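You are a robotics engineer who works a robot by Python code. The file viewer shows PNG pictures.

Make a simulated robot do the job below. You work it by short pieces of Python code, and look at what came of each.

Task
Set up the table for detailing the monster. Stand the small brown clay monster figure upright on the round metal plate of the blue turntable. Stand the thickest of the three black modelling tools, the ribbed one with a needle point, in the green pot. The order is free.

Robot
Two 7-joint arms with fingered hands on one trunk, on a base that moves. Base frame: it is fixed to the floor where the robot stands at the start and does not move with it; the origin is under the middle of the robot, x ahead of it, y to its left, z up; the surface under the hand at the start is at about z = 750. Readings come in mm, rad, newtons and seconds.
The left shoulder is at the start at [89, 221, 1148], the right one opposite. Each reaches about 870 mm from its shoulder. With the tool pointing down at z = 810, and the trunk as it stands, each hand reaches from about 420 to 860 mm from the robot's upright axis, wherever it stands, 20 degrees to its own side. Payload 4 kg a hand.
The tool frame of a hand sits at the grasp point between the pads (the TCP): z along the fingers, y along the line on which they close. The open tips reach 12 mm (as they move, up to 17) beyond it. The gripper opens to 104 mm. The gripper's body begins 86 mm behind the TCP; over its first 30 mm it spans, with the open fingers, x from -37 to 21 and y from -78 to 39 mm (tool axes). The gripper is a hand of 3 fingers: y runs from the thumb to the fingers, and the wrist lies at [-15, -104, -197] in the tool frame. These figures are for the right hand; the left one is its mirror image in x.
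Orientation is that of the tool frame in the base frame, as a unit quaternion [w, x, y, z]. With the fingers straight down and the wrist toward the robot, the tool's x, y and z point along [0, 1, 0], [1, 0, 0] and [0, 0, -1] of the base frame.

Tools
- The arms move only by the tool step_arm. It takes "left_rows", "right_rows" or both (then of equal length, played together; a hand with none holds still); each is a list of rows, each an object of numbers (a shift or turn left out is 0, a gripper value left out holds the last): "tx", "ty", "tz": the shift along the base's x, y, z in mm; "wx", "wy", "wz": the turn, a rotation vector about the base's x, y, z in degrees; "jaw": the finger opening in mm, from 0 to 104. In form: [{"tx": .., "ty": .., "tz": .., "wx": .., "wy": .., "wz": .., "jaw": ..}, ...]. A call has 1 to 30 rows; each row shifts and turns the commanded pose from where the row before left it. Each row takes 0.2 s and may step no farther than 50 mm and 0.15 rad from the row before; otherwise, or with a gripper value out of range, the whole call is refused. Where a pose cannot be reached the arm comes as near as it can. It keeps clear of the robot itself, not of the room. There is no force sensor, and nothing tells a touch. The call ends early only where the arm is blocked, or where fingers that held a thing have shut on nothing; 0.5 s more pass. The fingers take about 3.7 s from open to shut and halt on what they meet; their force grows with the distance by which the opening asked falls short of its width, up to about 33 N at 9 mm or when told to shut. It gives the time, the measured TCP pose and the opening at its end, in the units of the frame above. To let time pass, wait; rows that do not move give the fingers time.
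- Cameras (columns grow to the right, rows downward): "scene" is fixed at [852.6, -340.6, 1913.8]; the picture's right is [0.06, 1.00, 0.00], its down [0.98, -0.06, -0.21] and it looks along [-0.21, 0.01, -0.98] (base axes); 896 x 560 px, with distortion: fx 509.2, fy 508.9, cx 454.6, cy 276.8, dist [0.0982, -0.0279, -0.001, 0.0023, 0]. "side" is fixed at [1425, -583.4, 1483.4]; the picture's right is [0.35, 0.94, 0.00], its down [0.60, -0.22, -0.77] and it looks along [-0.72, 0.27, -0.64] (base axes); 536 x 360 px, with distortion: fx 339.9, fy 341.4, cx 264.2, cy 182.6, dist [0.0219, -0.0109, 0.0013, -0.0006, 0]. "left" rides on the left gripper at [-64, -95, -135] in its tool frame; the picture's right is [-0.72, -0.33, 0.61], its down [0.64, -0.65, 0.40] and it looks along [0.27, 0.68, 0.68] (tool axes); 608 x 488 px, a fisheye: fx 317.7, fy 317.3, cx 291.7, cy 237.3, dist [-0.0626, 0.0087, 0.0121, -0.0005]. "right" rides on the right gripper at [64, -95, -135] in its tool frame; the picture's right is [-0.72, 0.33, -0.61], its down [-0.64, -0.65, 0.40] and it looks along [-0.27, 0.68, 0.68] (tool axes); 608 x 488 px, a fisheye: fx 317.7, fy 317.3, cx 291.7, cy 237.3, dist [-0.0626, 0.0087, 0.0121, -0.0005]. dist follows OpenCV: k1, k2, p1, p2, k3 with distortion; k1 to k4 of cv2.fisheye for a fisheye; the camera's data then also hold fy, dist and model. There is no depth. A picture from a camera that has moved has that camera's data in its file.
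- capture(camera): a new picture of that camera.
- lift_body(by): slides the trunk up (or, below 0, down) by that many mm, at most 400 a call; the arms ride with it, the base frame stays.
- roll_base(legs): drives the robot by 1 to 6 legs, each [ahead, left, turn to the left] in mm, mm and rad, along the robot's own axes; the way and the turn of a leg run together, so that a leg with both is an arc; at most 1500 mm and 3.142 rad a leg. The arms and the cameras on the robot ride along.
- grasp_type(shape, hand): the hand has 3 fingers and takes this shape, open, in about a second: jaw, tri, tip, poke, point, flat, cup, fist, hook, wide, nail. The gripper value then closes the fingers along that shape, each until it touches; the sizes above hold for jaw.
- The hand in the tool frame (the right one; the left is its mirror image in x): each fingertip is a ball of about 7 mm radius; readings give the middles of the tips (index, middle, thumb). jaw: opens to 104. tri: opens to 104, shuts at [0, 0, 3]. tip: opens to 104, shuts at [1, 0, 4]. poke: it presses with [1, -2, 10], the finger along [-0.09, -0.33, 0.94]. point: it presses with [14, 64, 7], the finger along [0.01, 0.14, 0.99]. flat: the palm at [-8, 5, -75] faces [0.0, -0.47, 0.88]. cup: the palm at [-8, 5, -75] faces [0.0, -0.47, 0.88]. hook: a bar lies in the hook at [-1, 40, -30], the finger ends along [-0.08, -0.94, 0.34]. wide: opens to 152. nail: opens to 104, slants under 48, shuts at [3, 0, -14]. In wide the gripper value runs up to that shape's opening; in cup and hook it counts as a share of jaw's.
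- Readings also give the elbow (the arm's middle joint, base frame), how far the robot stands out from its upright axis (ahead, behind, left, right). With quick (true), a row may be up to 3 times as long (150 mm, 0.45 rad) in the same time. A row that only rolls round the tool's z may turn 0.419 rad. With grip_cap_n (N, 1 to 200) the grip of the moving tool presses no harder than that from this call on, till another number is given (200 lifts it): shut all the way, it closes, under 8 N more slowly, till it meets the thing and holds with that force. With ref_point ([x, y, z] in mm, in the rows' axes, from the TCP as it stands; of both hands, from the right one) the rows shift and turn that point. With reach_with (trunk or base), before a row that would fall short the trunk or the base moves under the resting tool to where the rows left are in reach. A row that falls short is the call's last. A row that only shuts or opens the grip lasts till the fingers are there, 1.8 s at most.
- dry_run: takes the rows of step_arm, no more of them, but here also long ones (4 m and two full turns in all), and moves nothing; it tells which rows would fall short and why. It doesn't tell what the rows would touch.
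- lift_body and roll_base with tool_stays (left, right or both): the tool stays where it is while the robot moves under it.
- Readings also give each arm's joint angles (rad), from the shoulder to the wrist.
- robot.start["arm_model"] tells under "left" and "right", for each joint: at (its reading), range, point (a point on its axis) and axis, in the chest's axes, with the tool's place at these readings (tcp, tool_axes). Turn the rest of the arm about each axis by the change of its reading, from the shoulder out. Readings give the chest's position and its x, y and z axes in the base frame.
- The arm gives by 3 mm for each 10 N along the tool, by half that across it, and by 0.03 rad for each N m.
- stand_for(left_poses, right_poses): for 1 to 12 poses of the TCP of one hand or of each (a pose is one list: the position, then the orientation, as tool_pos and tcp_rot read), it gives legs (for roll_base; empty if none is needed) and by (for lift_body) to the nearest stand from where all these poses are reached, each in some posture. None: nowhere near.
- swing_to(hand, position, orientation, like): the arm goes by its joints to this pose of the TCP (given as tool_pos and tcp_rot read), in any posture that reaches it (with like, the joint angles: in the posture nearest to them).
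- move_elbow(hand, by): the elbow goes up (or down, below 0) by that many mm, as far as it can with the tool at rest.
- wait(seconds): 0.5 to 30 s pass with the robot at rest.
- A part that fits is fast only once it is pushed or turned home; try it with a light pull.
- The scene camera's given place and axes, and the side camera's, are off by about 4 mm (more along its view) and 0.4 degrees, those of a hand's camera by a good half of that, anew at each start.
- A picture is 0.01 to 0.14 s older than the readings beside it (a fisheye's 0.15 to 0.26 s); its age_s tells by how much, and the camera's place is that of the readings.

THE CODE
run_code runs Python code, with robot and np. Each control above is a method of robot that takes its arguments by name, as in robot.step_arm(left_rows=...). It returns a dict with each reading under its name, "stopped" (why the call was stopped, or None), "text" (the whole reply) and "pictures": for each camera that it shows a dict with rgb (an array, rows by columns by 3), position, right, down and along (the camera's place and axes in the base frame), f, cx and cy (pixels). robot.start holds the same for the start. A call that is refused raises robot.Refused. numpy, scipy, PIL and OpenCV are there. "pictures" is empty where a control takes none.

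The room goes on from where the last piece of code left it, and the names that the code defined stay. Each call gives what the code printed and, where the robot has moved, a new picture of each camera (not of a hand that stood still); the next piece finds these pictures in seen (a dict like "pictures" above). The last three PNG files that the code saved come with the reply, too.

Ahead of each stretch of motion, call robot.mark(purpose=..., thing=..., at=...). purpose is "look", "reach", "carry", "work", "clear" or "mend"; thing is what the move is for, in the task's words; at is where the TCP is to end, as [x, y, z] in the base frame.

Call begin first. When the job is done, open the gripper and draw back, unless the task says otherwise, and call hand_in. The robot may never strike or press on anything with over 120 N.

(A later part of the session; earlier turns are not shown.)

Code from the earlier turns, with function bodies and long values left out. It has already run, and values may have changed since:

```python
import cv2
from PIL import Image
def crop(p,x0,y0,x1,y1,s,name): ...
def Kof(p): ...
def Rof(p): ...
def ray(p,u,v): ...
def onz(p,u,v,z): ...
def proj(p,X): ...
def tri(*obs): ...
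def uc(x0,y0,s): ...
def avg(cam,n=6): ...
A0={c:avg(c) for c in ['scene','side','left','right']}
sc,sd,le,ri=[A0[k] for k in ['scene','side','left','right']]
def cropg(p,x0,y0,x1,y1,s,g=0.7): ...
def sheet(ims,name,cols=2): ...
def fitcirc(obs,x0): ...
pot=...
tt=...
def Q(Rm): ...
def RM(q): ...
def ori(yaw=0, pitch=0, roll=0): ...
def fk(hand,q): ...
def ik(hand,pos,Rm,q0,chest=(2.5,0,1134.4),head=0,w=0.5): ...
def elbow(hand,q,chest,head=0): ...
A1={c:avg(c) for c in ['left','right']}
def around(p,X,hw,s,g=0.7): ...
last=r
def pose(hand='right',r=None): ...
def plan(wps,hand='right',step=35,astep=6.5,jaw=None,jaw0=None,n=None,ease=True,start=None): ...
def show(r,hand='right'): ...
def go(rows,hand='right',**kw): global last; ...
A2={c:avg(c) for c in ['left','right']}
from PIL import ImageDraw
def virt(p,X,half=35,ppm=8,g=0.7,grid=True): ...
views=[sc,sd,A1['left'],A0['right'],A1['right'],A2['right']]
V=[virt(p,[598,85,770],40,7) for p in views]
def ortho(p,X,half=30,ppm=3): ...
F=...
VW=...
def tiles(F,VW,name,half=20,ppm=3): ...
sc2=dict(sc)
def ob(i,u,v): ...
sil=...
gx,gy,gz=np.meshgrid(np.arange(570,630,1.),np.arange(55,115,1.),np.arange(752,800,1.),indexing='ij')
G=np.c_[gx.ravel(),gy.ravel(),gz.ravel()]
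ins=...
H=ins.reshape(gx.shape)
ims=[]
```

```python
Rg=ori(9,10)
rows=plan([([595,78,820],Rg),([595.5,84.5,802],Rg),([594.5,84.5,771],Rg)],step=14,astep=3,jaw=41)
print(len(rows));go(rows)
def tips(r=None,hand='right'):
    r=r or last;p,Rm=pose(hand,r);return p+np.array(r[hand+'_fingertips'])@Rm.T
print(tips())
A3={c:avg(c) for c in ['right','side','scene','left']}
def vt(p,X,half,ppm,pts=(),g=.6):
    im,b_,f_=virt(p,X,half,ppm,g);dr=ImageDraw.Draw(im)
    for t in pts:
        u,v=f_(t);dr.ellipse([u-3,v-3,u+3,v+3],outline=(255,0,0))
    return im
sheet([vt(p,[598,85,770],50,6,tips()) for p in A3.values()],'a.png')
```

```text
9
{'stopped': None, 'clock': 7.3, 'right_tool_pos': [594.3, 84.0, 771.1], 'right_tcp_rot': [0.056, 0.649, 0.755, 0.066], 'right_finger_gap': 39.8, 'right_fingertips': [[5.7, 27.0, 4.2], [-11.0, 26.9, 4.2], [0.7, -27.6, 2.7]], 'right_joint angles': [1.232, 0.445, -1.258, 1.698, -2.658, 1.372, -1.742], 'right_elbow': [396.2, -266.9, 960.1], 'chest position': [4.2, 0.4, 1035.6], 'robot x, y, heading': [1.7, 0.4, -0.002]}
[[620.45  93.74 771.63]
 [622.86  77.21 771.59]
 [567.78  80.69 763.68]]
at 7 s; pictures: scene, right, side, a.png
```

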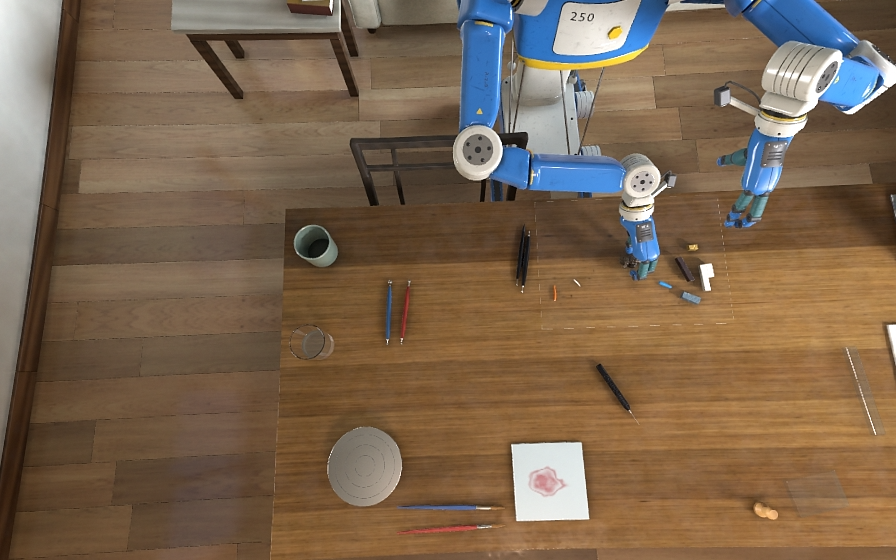

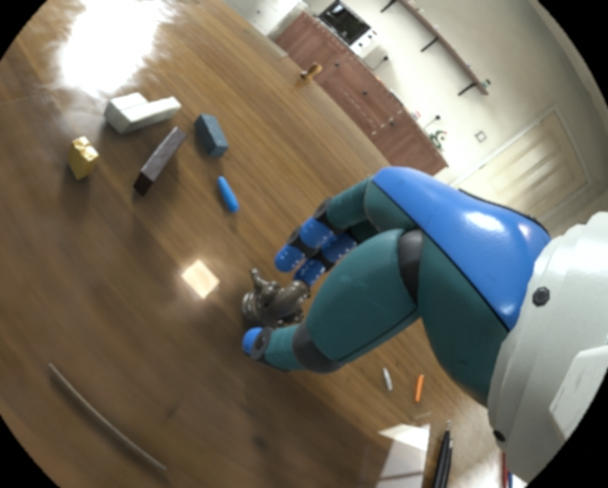

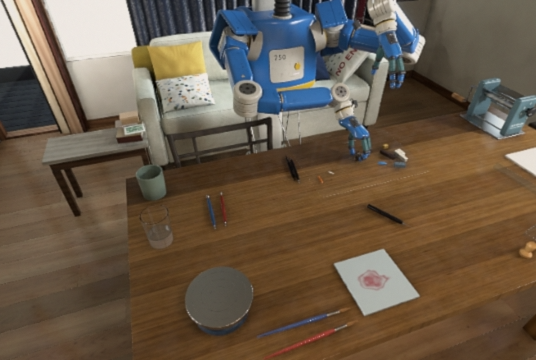

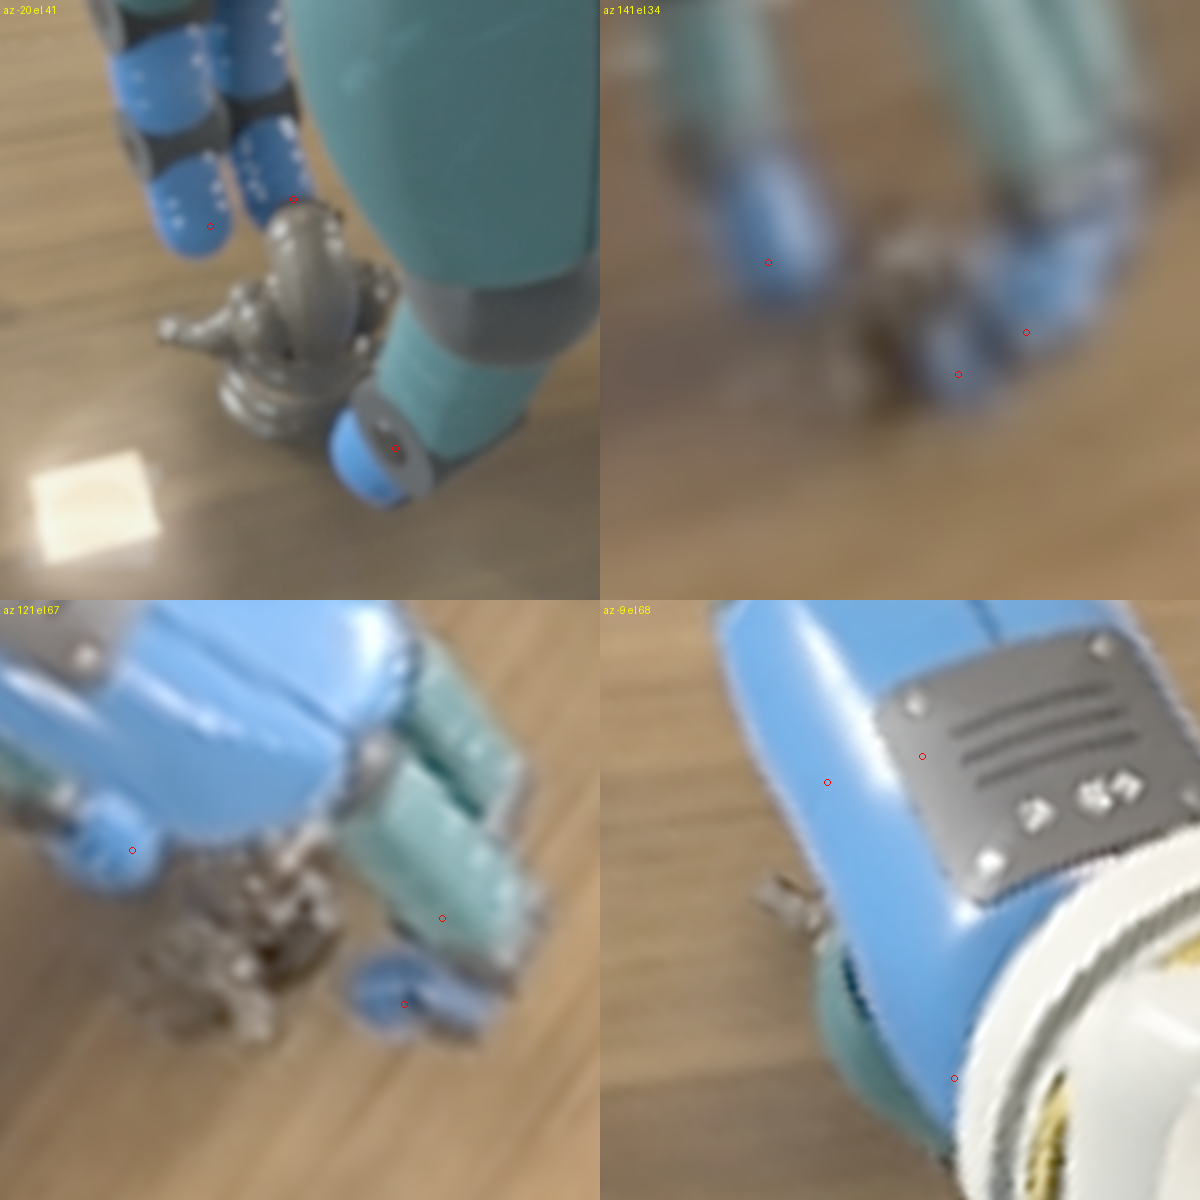

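```python
go([{'tx':-0.7,'ty':-1.5,'tz':-0.5,'jaw':0},{'jaw':0},{},{}],grip_cap_n=5)
print(tips())
A4={c:avg(c) for c in ['right','side','scene']}
sheet([vt(p,[598,85,770],50,6,tips()) for p in [A3['right']]+list(A4.values())],'a.png')
```

```text
{'stopped': None, 'clock': 8.6, 'right_tool_pos': [594.8, 82.8, 773.0], 'right_tcp_rot': [0.057, 0.649, 0.755, 0.069], 'right_finger_gap': 5.2, 'right_fingertips': [[5.5, 11.6, 4.8], [-11.0, 9.5, 5.0], [0.0, -19.0, 4.4]], 'right_joint angles': [1.23, 0.449, -1.258, 1.705, -2.66, 1.374, -1.738], 'right_elbow': [395.2, -272.5, 961.7], 'chest position': [3.9, 0.4, 1035.7], 'robot x, y, heading': [1.7, 0.4, -0.002]}
[[606.1   90.09 770.36]
 [606.58  73.48 769.74]
 [577.09  80.13 765.28]]
at 9 s; pictures: scene, right, side, a.png
```

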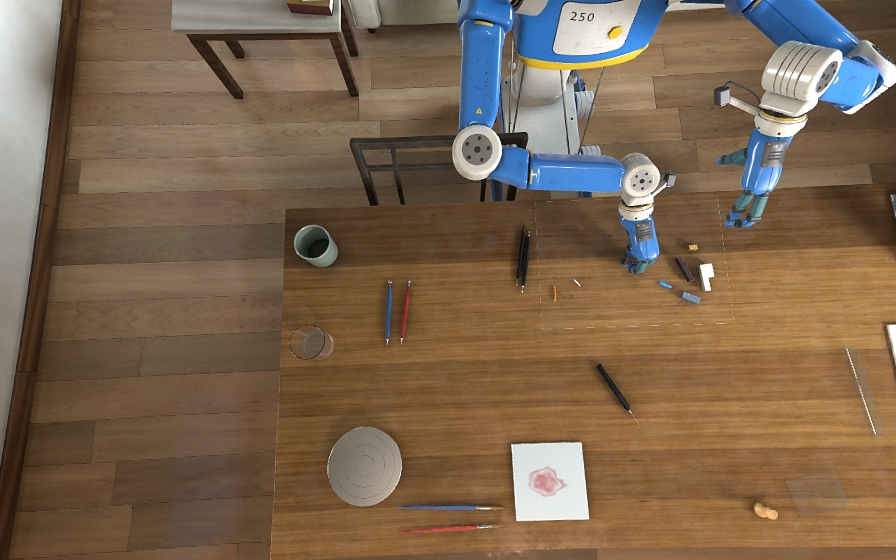

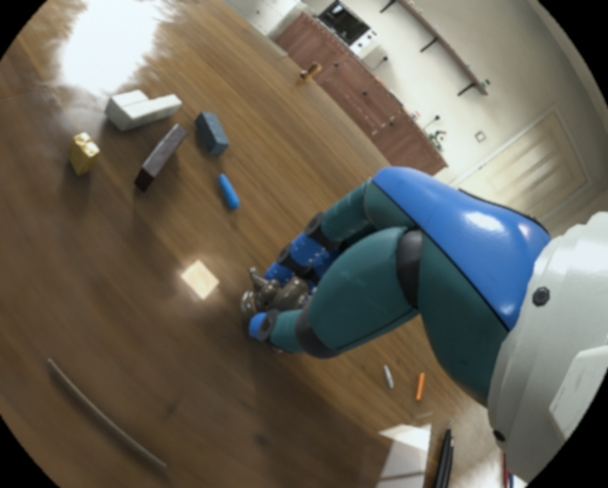

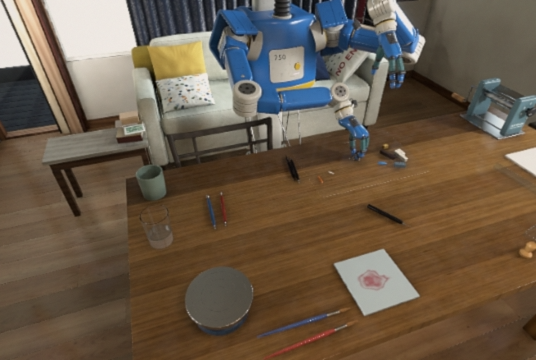

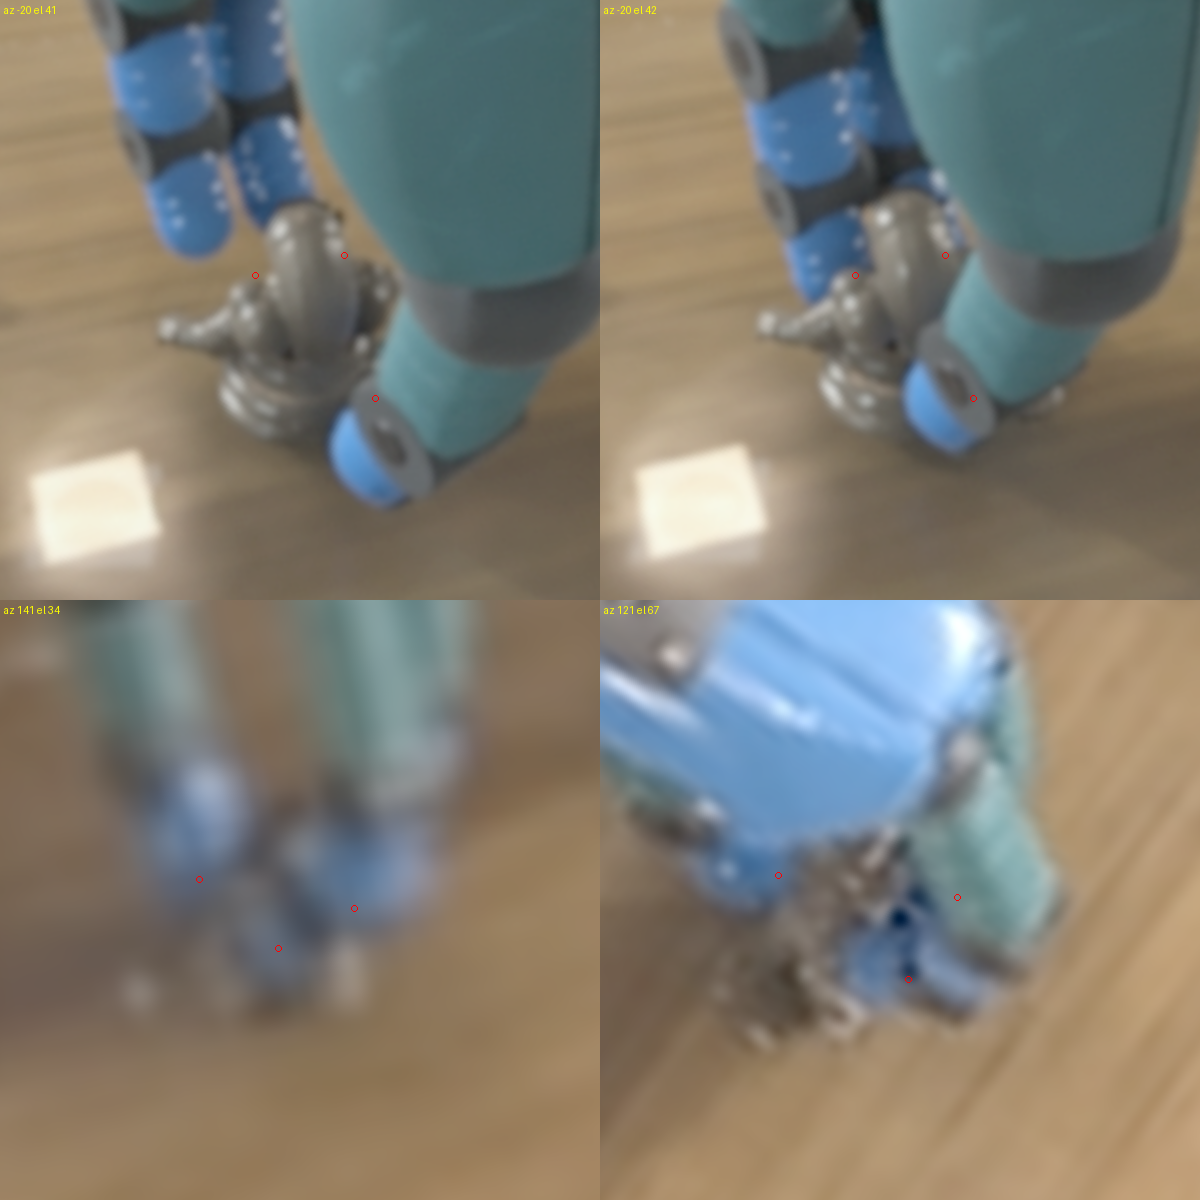

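```python
robot.mark(purpose='carry',thing='small brown clay monster figure',at=[995,-531,826])
go([{'tz':4},{'tz':8},{'tz':12},{'tz':14},{'tz':10}])
print(tips())
A5={c:avg(c) for c in ['right','side','scene']}
p3,R3=np.array([594.3, 84.0, 771.1]),RM([0.056, 0.649, 0.755, 0.066])
Mt=R3.T@(np.array([598,85,770])-p3)
def Mnow(): p,Rm=pose();return p+Rm@Mt
sheet([vt(A3['right'],[598,85,770],50,6)]+[vt(p,Mnow(),50,6,tips()) for p in list(A5.values())],'a.png')
ims=[]
for p in [A0['left'],A1['left'],A0['right'],A1['right']]:
    ims.append(vt(p,[310,-160,40],150,2,[[306,-180,52],[306,-235,52],[320,-145,0]],.5))
sheet(ims,'b.png')
```

```text
{'stopped': None, 'clock': 10.1, 'right_tool_pos': [593.8, 83.0, 818.3], 'right_tcp_rot': [0.056, 0.65, 0.755, 0.067], 'right_finger_gap': 5.1, 'right_fingertips': [[6.9, 10.1, 4.5], [-11.5, 8.8, 5.0], [-0.9, -17.8, 3.9]], 'right_joint angles': [1.3, 0.478, -1.206, 1.745, -2.569, 1.429, -1.766], 'right_elbow': [402.2, -270.5, 986.4], 'chest position': [4.0, 0.4, 1035.6], 'robot x, y, heading': [1.7, 0.4, -0.002]}
[[603.38  91.43 815.64]
 [604.94  73.06 814.88]
 [577.27  79.62 811.36]]
at 10 s; pictures: scene, right, side, a.png, b.png
```

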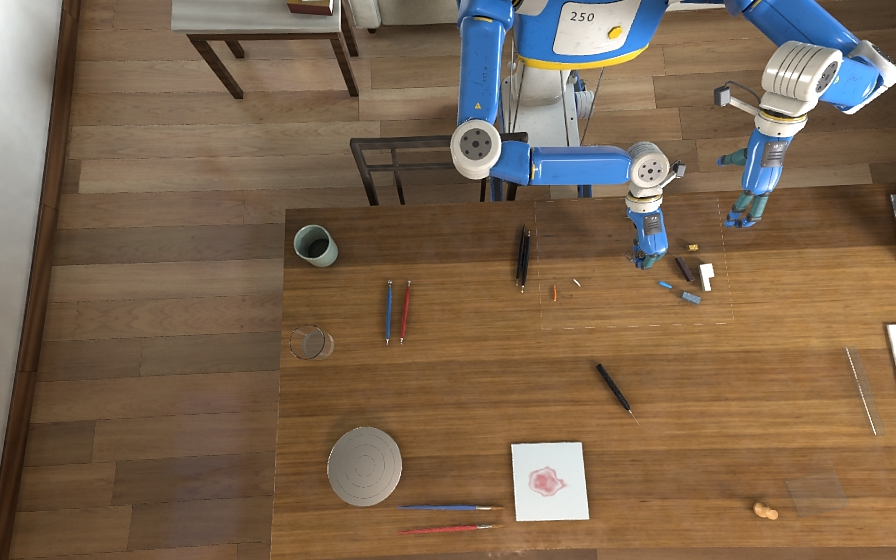

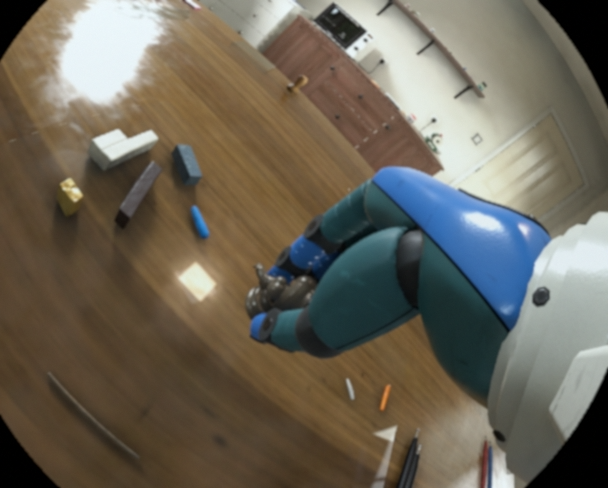

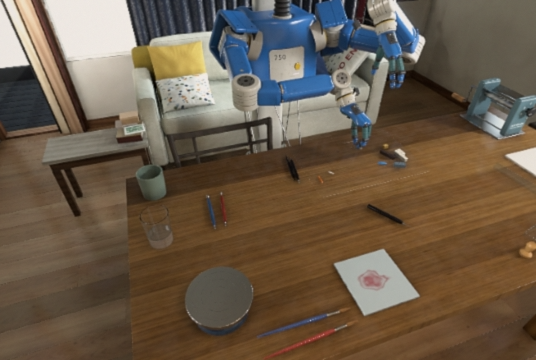

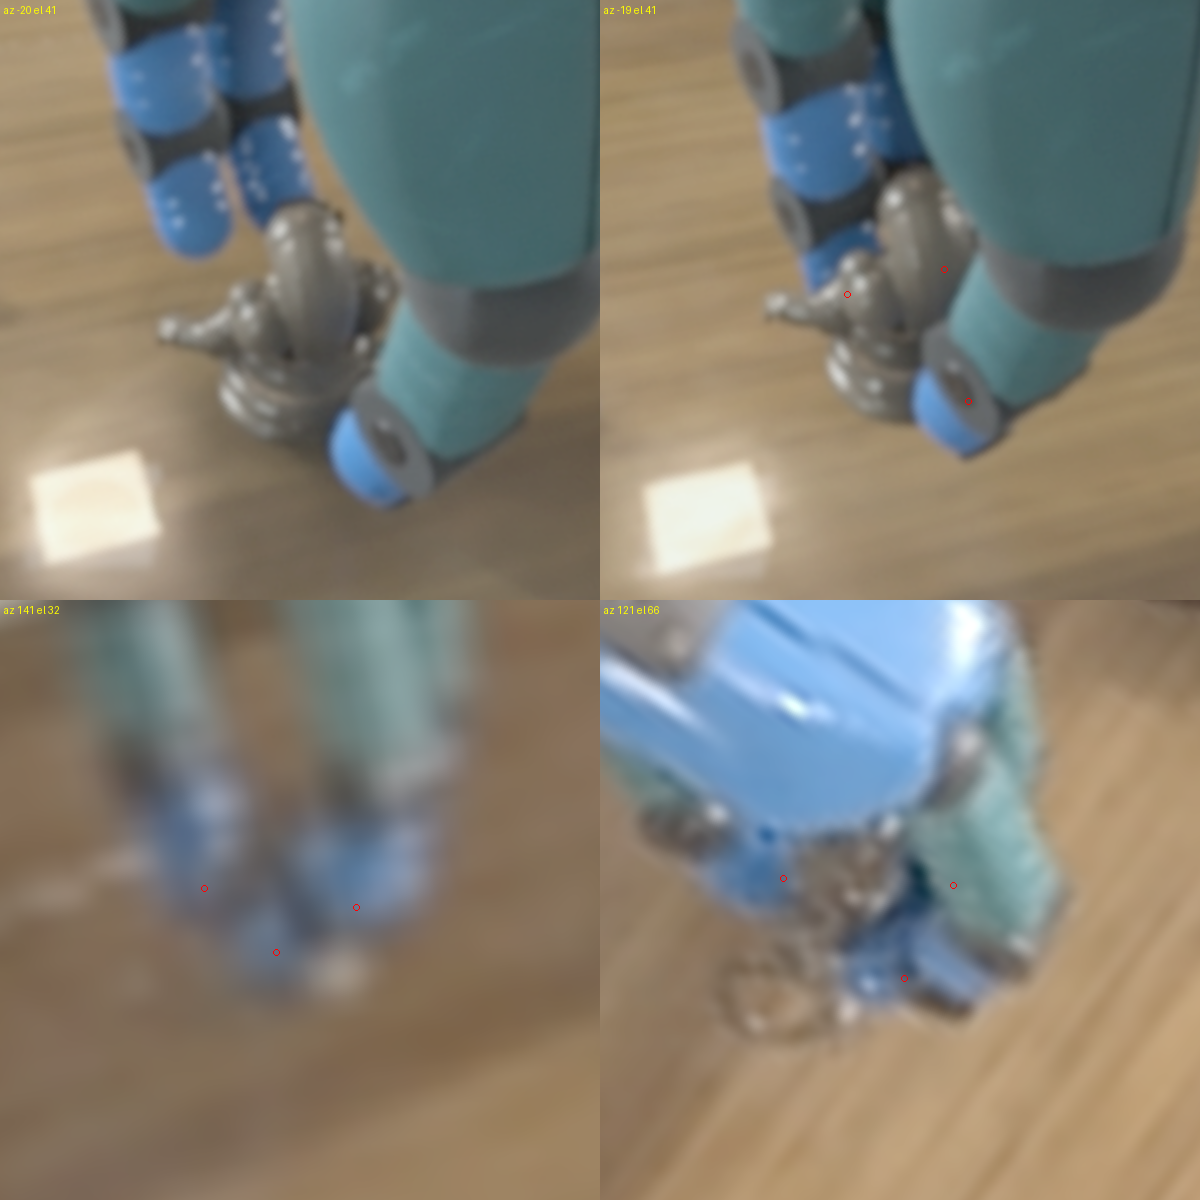

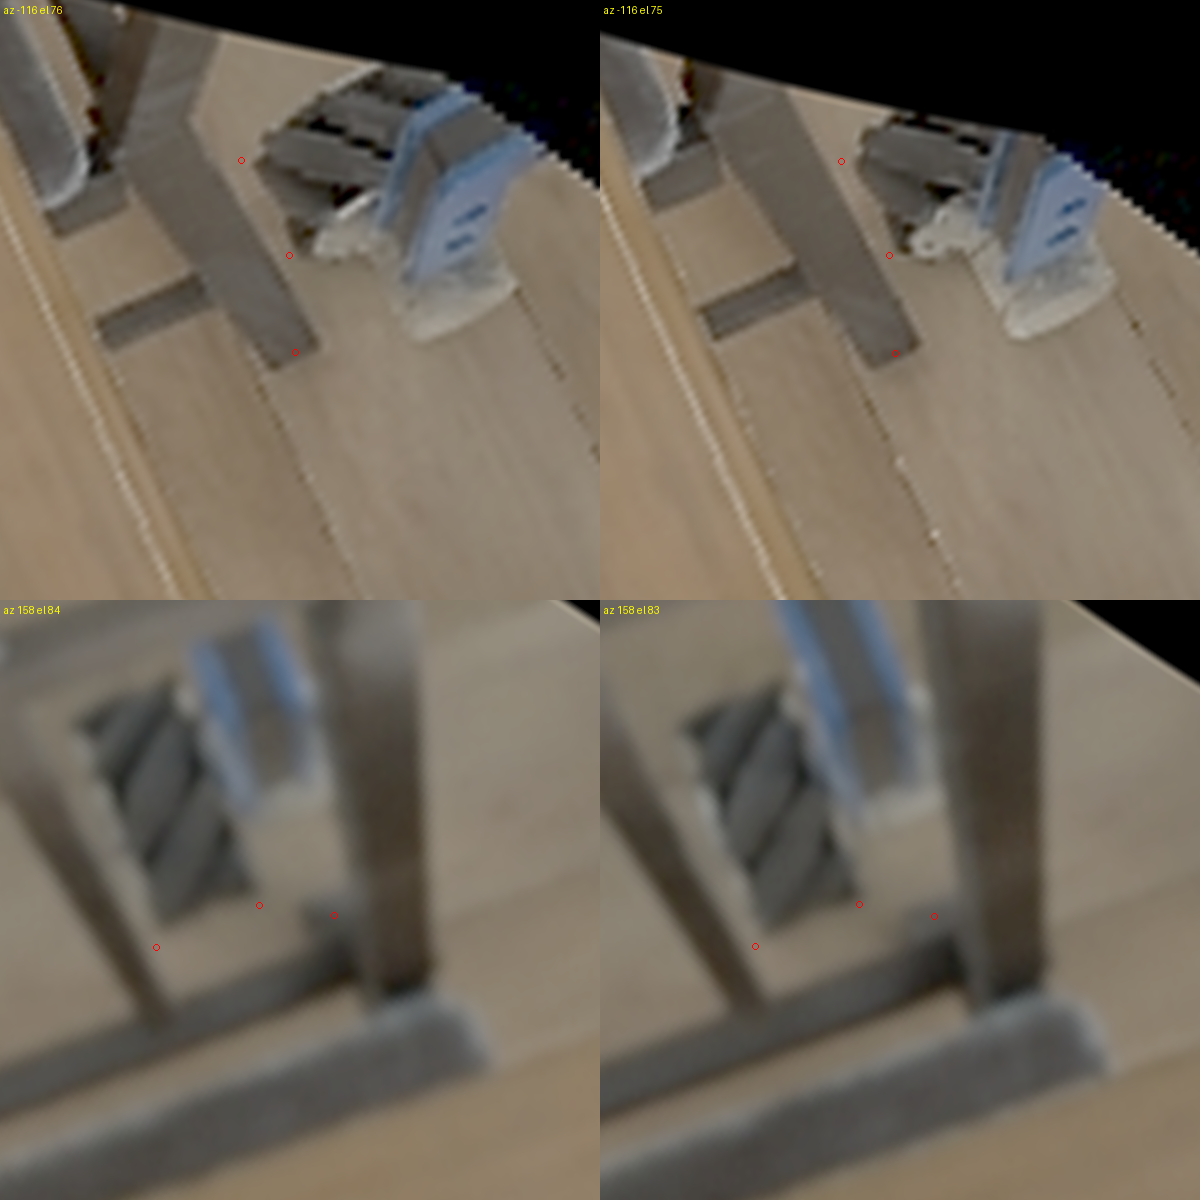

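```python
rows=plan([([600,0,850],ori(3,10)),([620,-540,885],ori(-36,10))],step=40)
d=robot.dry_run(right_rows=rows);print(len(rows),d['text'])
if 'every row' in d['text']:
    go(rows)
    last=robot.roll_base(legs=[[-49,123,0.1]]);show(last)
    print(tips())
    sheet([vt(avg('right'),Mnow(),50,6,tips()),cropg(avg('scene'),440,30,660,250,3)],'a.png')
```

```text
19 every row is in reach
right fingertips at the last pose, as now bent (base frame): [[632.0, -541.0, 883.0], [622.0, -554.0, 883.0], [606.0, -529.0, 879.0]]
{'stopped': None, 'clock': 15.1, 'right_tool_pos': [619.4, -538.3, 885.5], 'right_tcp_rot': [0.078, 0.887, 0.452, 0.04], 'right_finger_gap': 5.1, 'right_fingertips': [[6.9, 10.1, 4.5], [-11.5, 8.8, 5.0], [-0.9, -17.8, 3.9]], 'right_joint angles': [0.887, 1.6, -0.902, 1.644, -2.178, 1.045, -2.009], 'right_elbow': [181.1, -526.4, 1080.5], 'chest position': [1.8, -1.9, 1036.3], 'robot x, y, heading': [1.7, 0.4, -0.002]}
{'stopped': None, 'clock': 17.1, 'right_tool_pos': [614.4, -353.3, 885.9], 'right_tcp_rot': [0.076, 0.865, 0.495, 0.044], 'right_finger_gap': 5.1, 'right_fingertips': [[6.9, 10.1, 4.5], [-11.5, 8.8, 5.0], [-0.9, -17.8, 3.9]], 'right_joint angles': [0.887, 1.6, -0.902, 1.644, -2.178, 1.045, -2.011], 'right_elbow': [176.8, -385.8, 1084.9], 'chest position': [-51.9, 120.5, 1037.1], 'robot x, y, heading': [-53.3, 121.6, 0.099]}
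[[ 627.15 -352.78  883.24]
 [ 616.8  -368.04  882.51]
 [ 599.42 -345.54  878.95]]
at 17 s; pictures: scene, right, left, side, a.png
```

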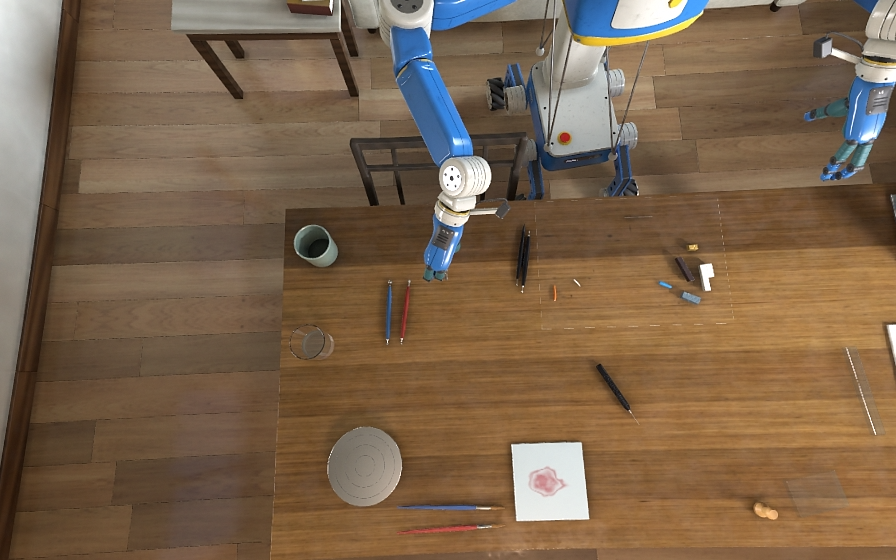

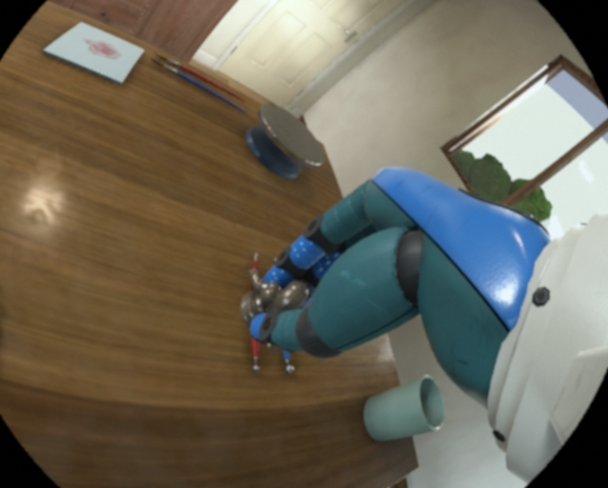

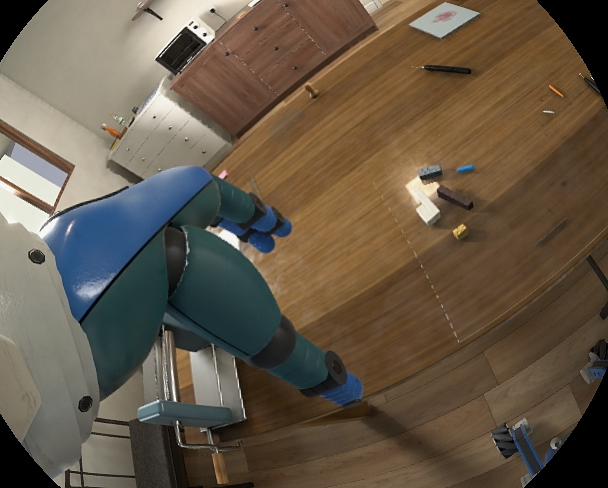

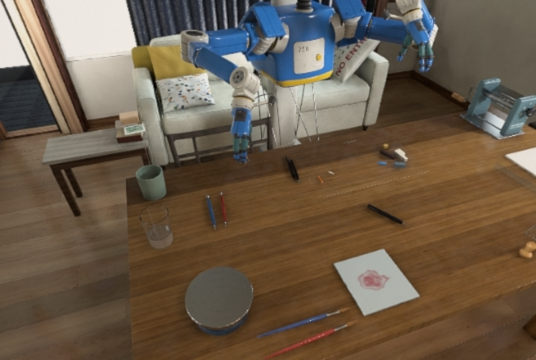

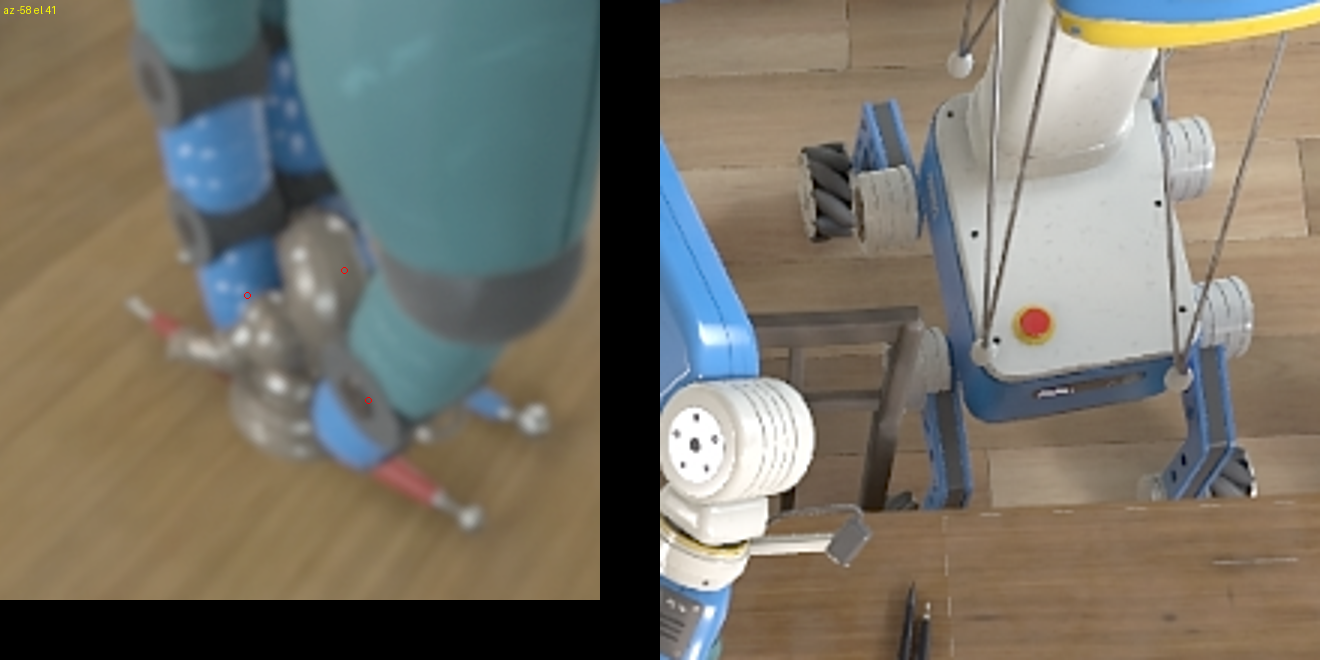

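```python
A6={c:avg(c) for c in ['right','side','scene','left']}
print(robot.capture(camera='right')['text'])
sheet([cropg(p['right'],228,245,338,365,6,.6) for p in [A3,A4,A5,A6]],'a.png')
sheet([vt(A6[c],Mnow(),50,6,tips()) for c in ['side','scene']],'b.png')
```

```text
taken
at 17 s; pictures: a.png, b.png
```

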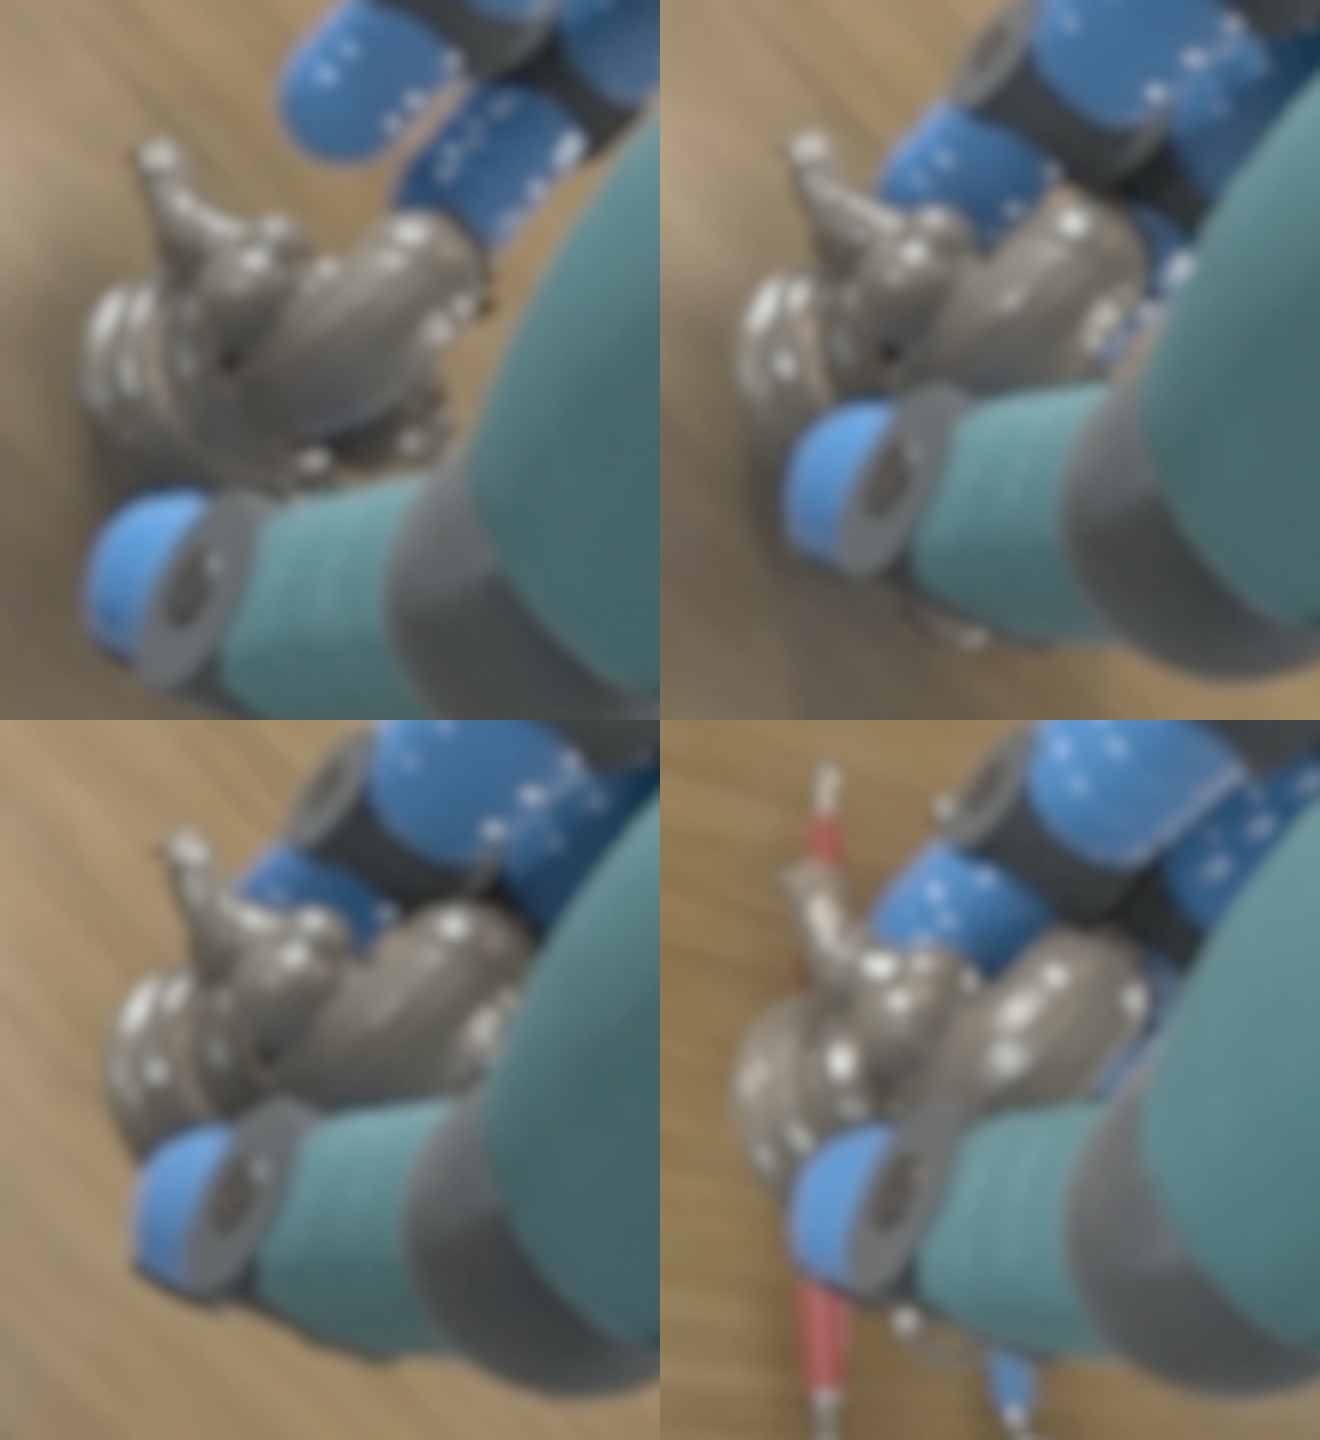

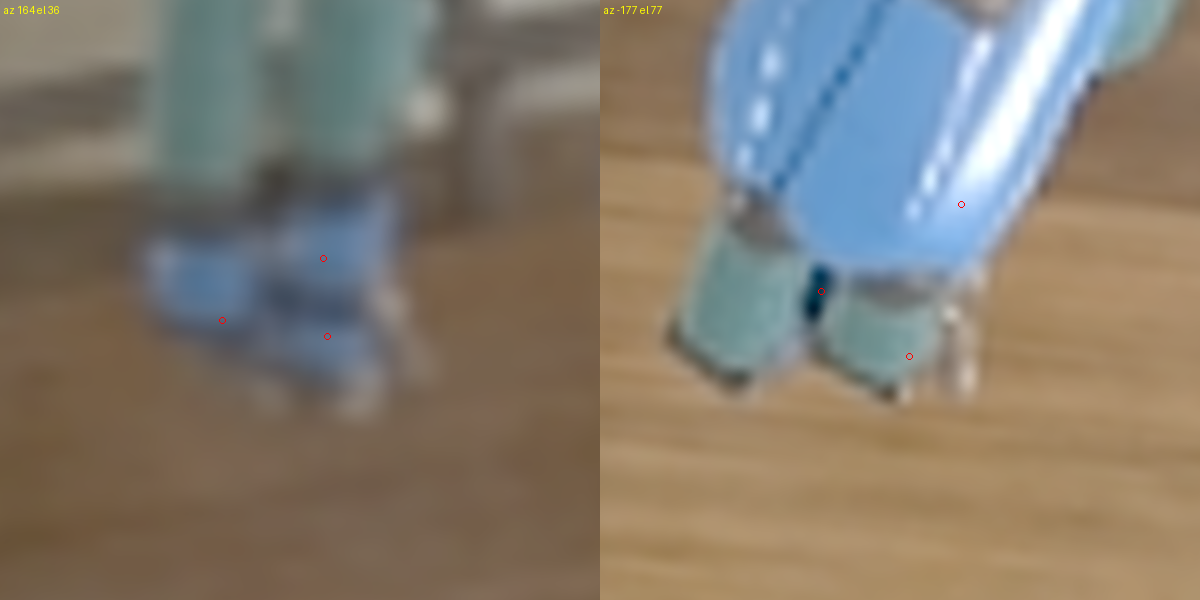

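```python
last=robot.wait(seconds=1);show(last)
A7={c:avg(c) for c in ['right']}
sheet([cropg(p['right'],228,245,338,365,6,.6) for p in [A6,A7]],'a.png')
def shift(p,q,box=(243,278,305,312)):
    x0,y0,x1,y1=box
    a_=cv2.cvtColor(p['rgb'],cv2.COLOR_RGB2GRAY).astype(np.float32);b_=cv2.cvtColor(q['rgb'],cv2.COLOR_RGB2GRAY).astype(np.float32)
    W=np.array([[1,0,x0],[0,1,y0]],np.float32)
    cc,W=cv2.findTransformECC(a_[y0:y1,x0:x1],b_,W,cv2.MOTION_TRANSLATION);return cc,W[:,2]-[x0,y0]
print(shift(A6['right'],A7['right']))
th=np.linspace(0,2*np.pi,24,endpoint=False)
def ring(c,r_): return np.c_[c[0]+r_*np.cos(th),c[1]+r_*np.sin(th),np.full(len(th),c[2])]
sheet([vt(A7['right'],[993,-531,790],100,4,ring(tt[0],75.5)),vt(A7['right'],[522,-631,800],80,5,ring(pot[0],40.4))],'b.png')
```

```text
{'stopped': None, 'clock': 18.1, 'right_tool_pos': [614.3, -353.6, 885.9], 'right_tcp_rot': [0.076, 0.864, 0.495, 0.044], 'right_finger_gap': 5.1, 'right_fingertips': [[6.9, 10.1, 4.5], [-11.5, 8.8, 5.0], [-0.9, -17.8, 3.9]], 'right_joint angles': [0.887, 1.6, -0.902, 1.644, -2.178, 1.045, -2.011], 'right_elbow': [176.8, -385.8, 1084.9], 'chest position': [-52.0, 120.3, 1037.1], 'robot x, y, heading': [-53.3, 121.2, 0.099]}
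(0.9731041024360032, array([-0.52, -0.31]))
at 18 s; pictures: scene, side, a.png, b.png
```

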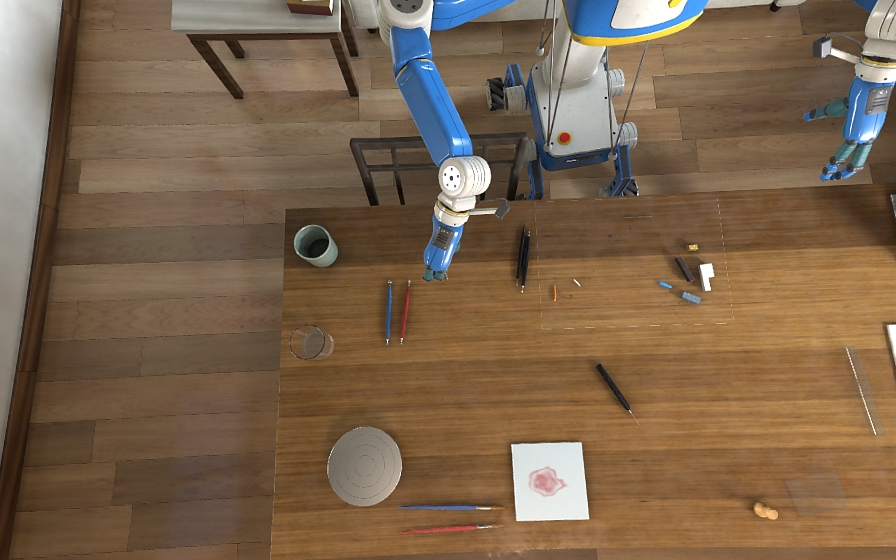

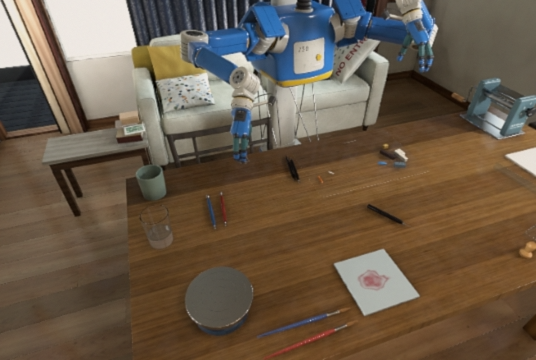

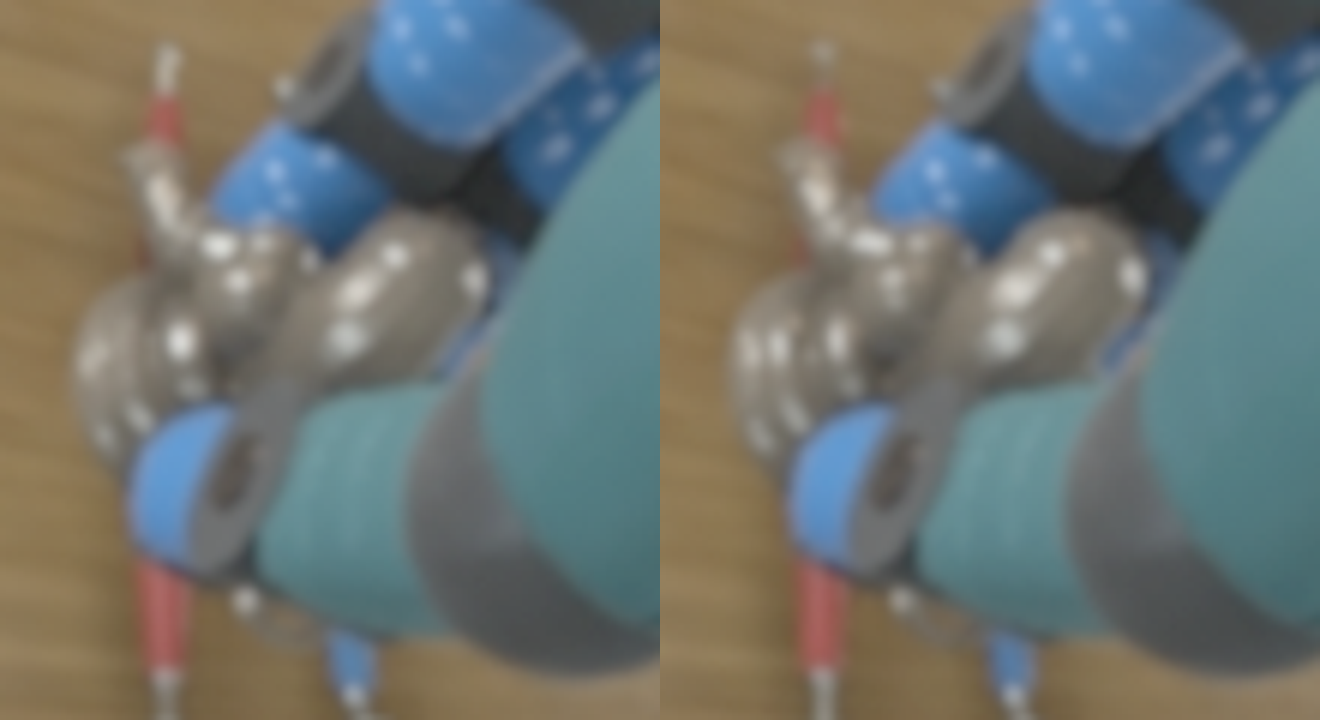

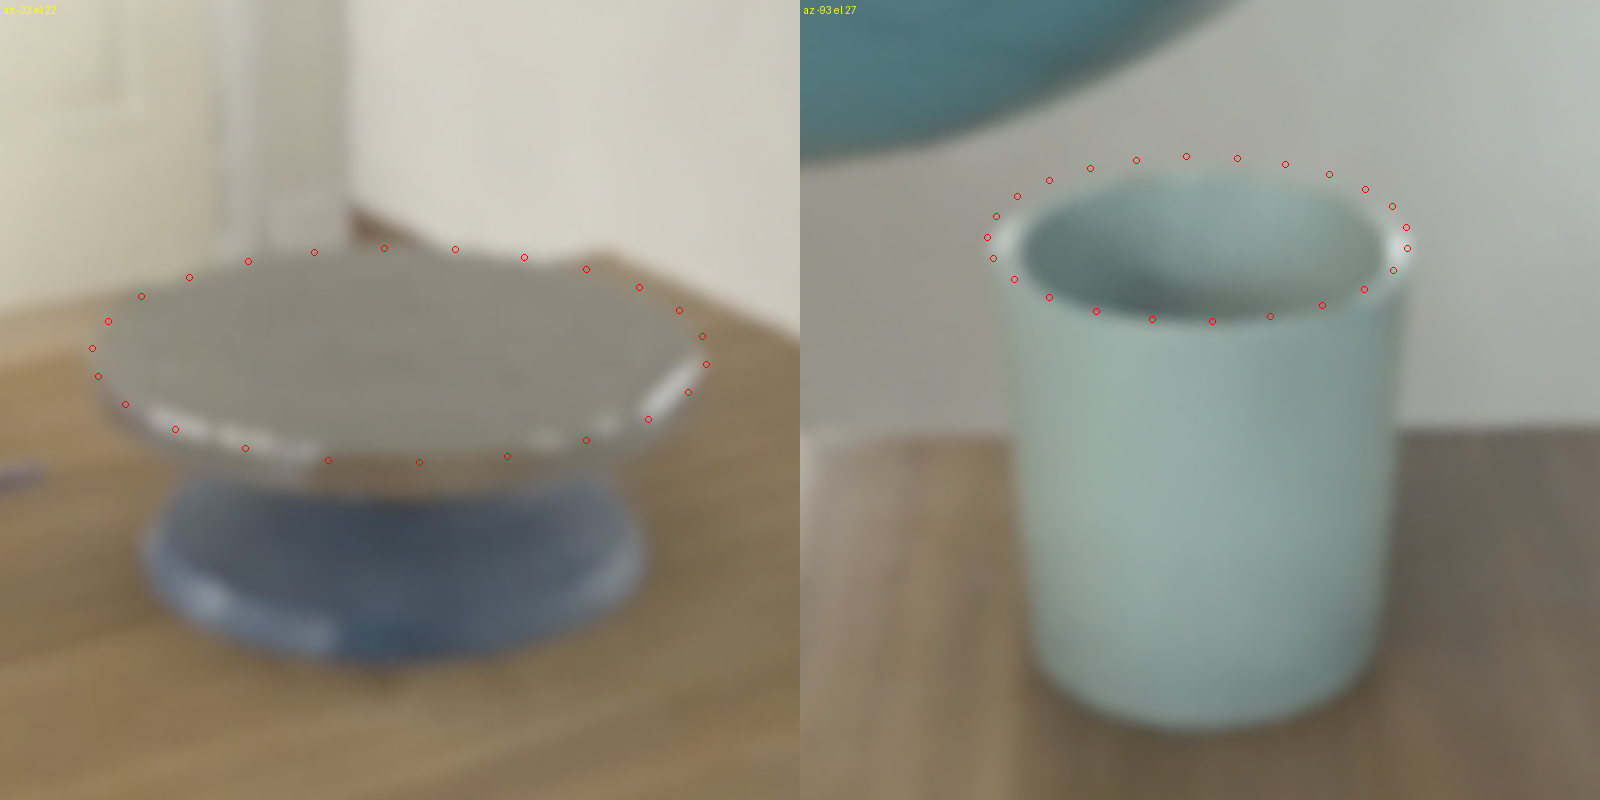

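```python
last=robot.roll_base(legs=[[343,0,0]]);show(last)
A8={c:avg(c) for c in ['right']}
sheet([cropg(p['right'],228,245,338,365,6,.6) for p in [A7,A8]],'a.png')
Rp=ori(-38,11)
rows=plan([([992,-525,858],Rp),([995,-533,842],Rp)],step=30)
d=robot.dry_run(right_rows=rows+[{'tz':-18}]);print(len(rows),d['text'])
```

```text
{'stopped': None, 'clock': 20.8, 'right_tool_pos': [955.7, -323.1, 885.8], 'right_tcp_rot': [0.075, 0.865, 0.495, 0.044], 'right_finger_gap': 5.1, 'right_fingertips': [[6.9, 10.1, 4.5], [-11.5, 8.8, 5.0], [-0.9, -17.8, 3.9]], 'right_joint angles': [0.887, 1.6, -0.902, 1.644, -2.178, 1.045, -2.011], 'right_elbow': [515.9, -355.6, 1083.7], 'chest position': [289.8, 152.9, 1037.4], 'robot x, y, heading': [287.3, 154.3, 0.095]}
9 every row is in reach
right fingertips at the last pose, as now bent (base frame): [[1007.0, -535.0, 821.0], [996.0, -548.0, 821.0], [981.0, -523.0, 816.0]]
at 21 s; pictures: scene, right, left, side, a.png
```

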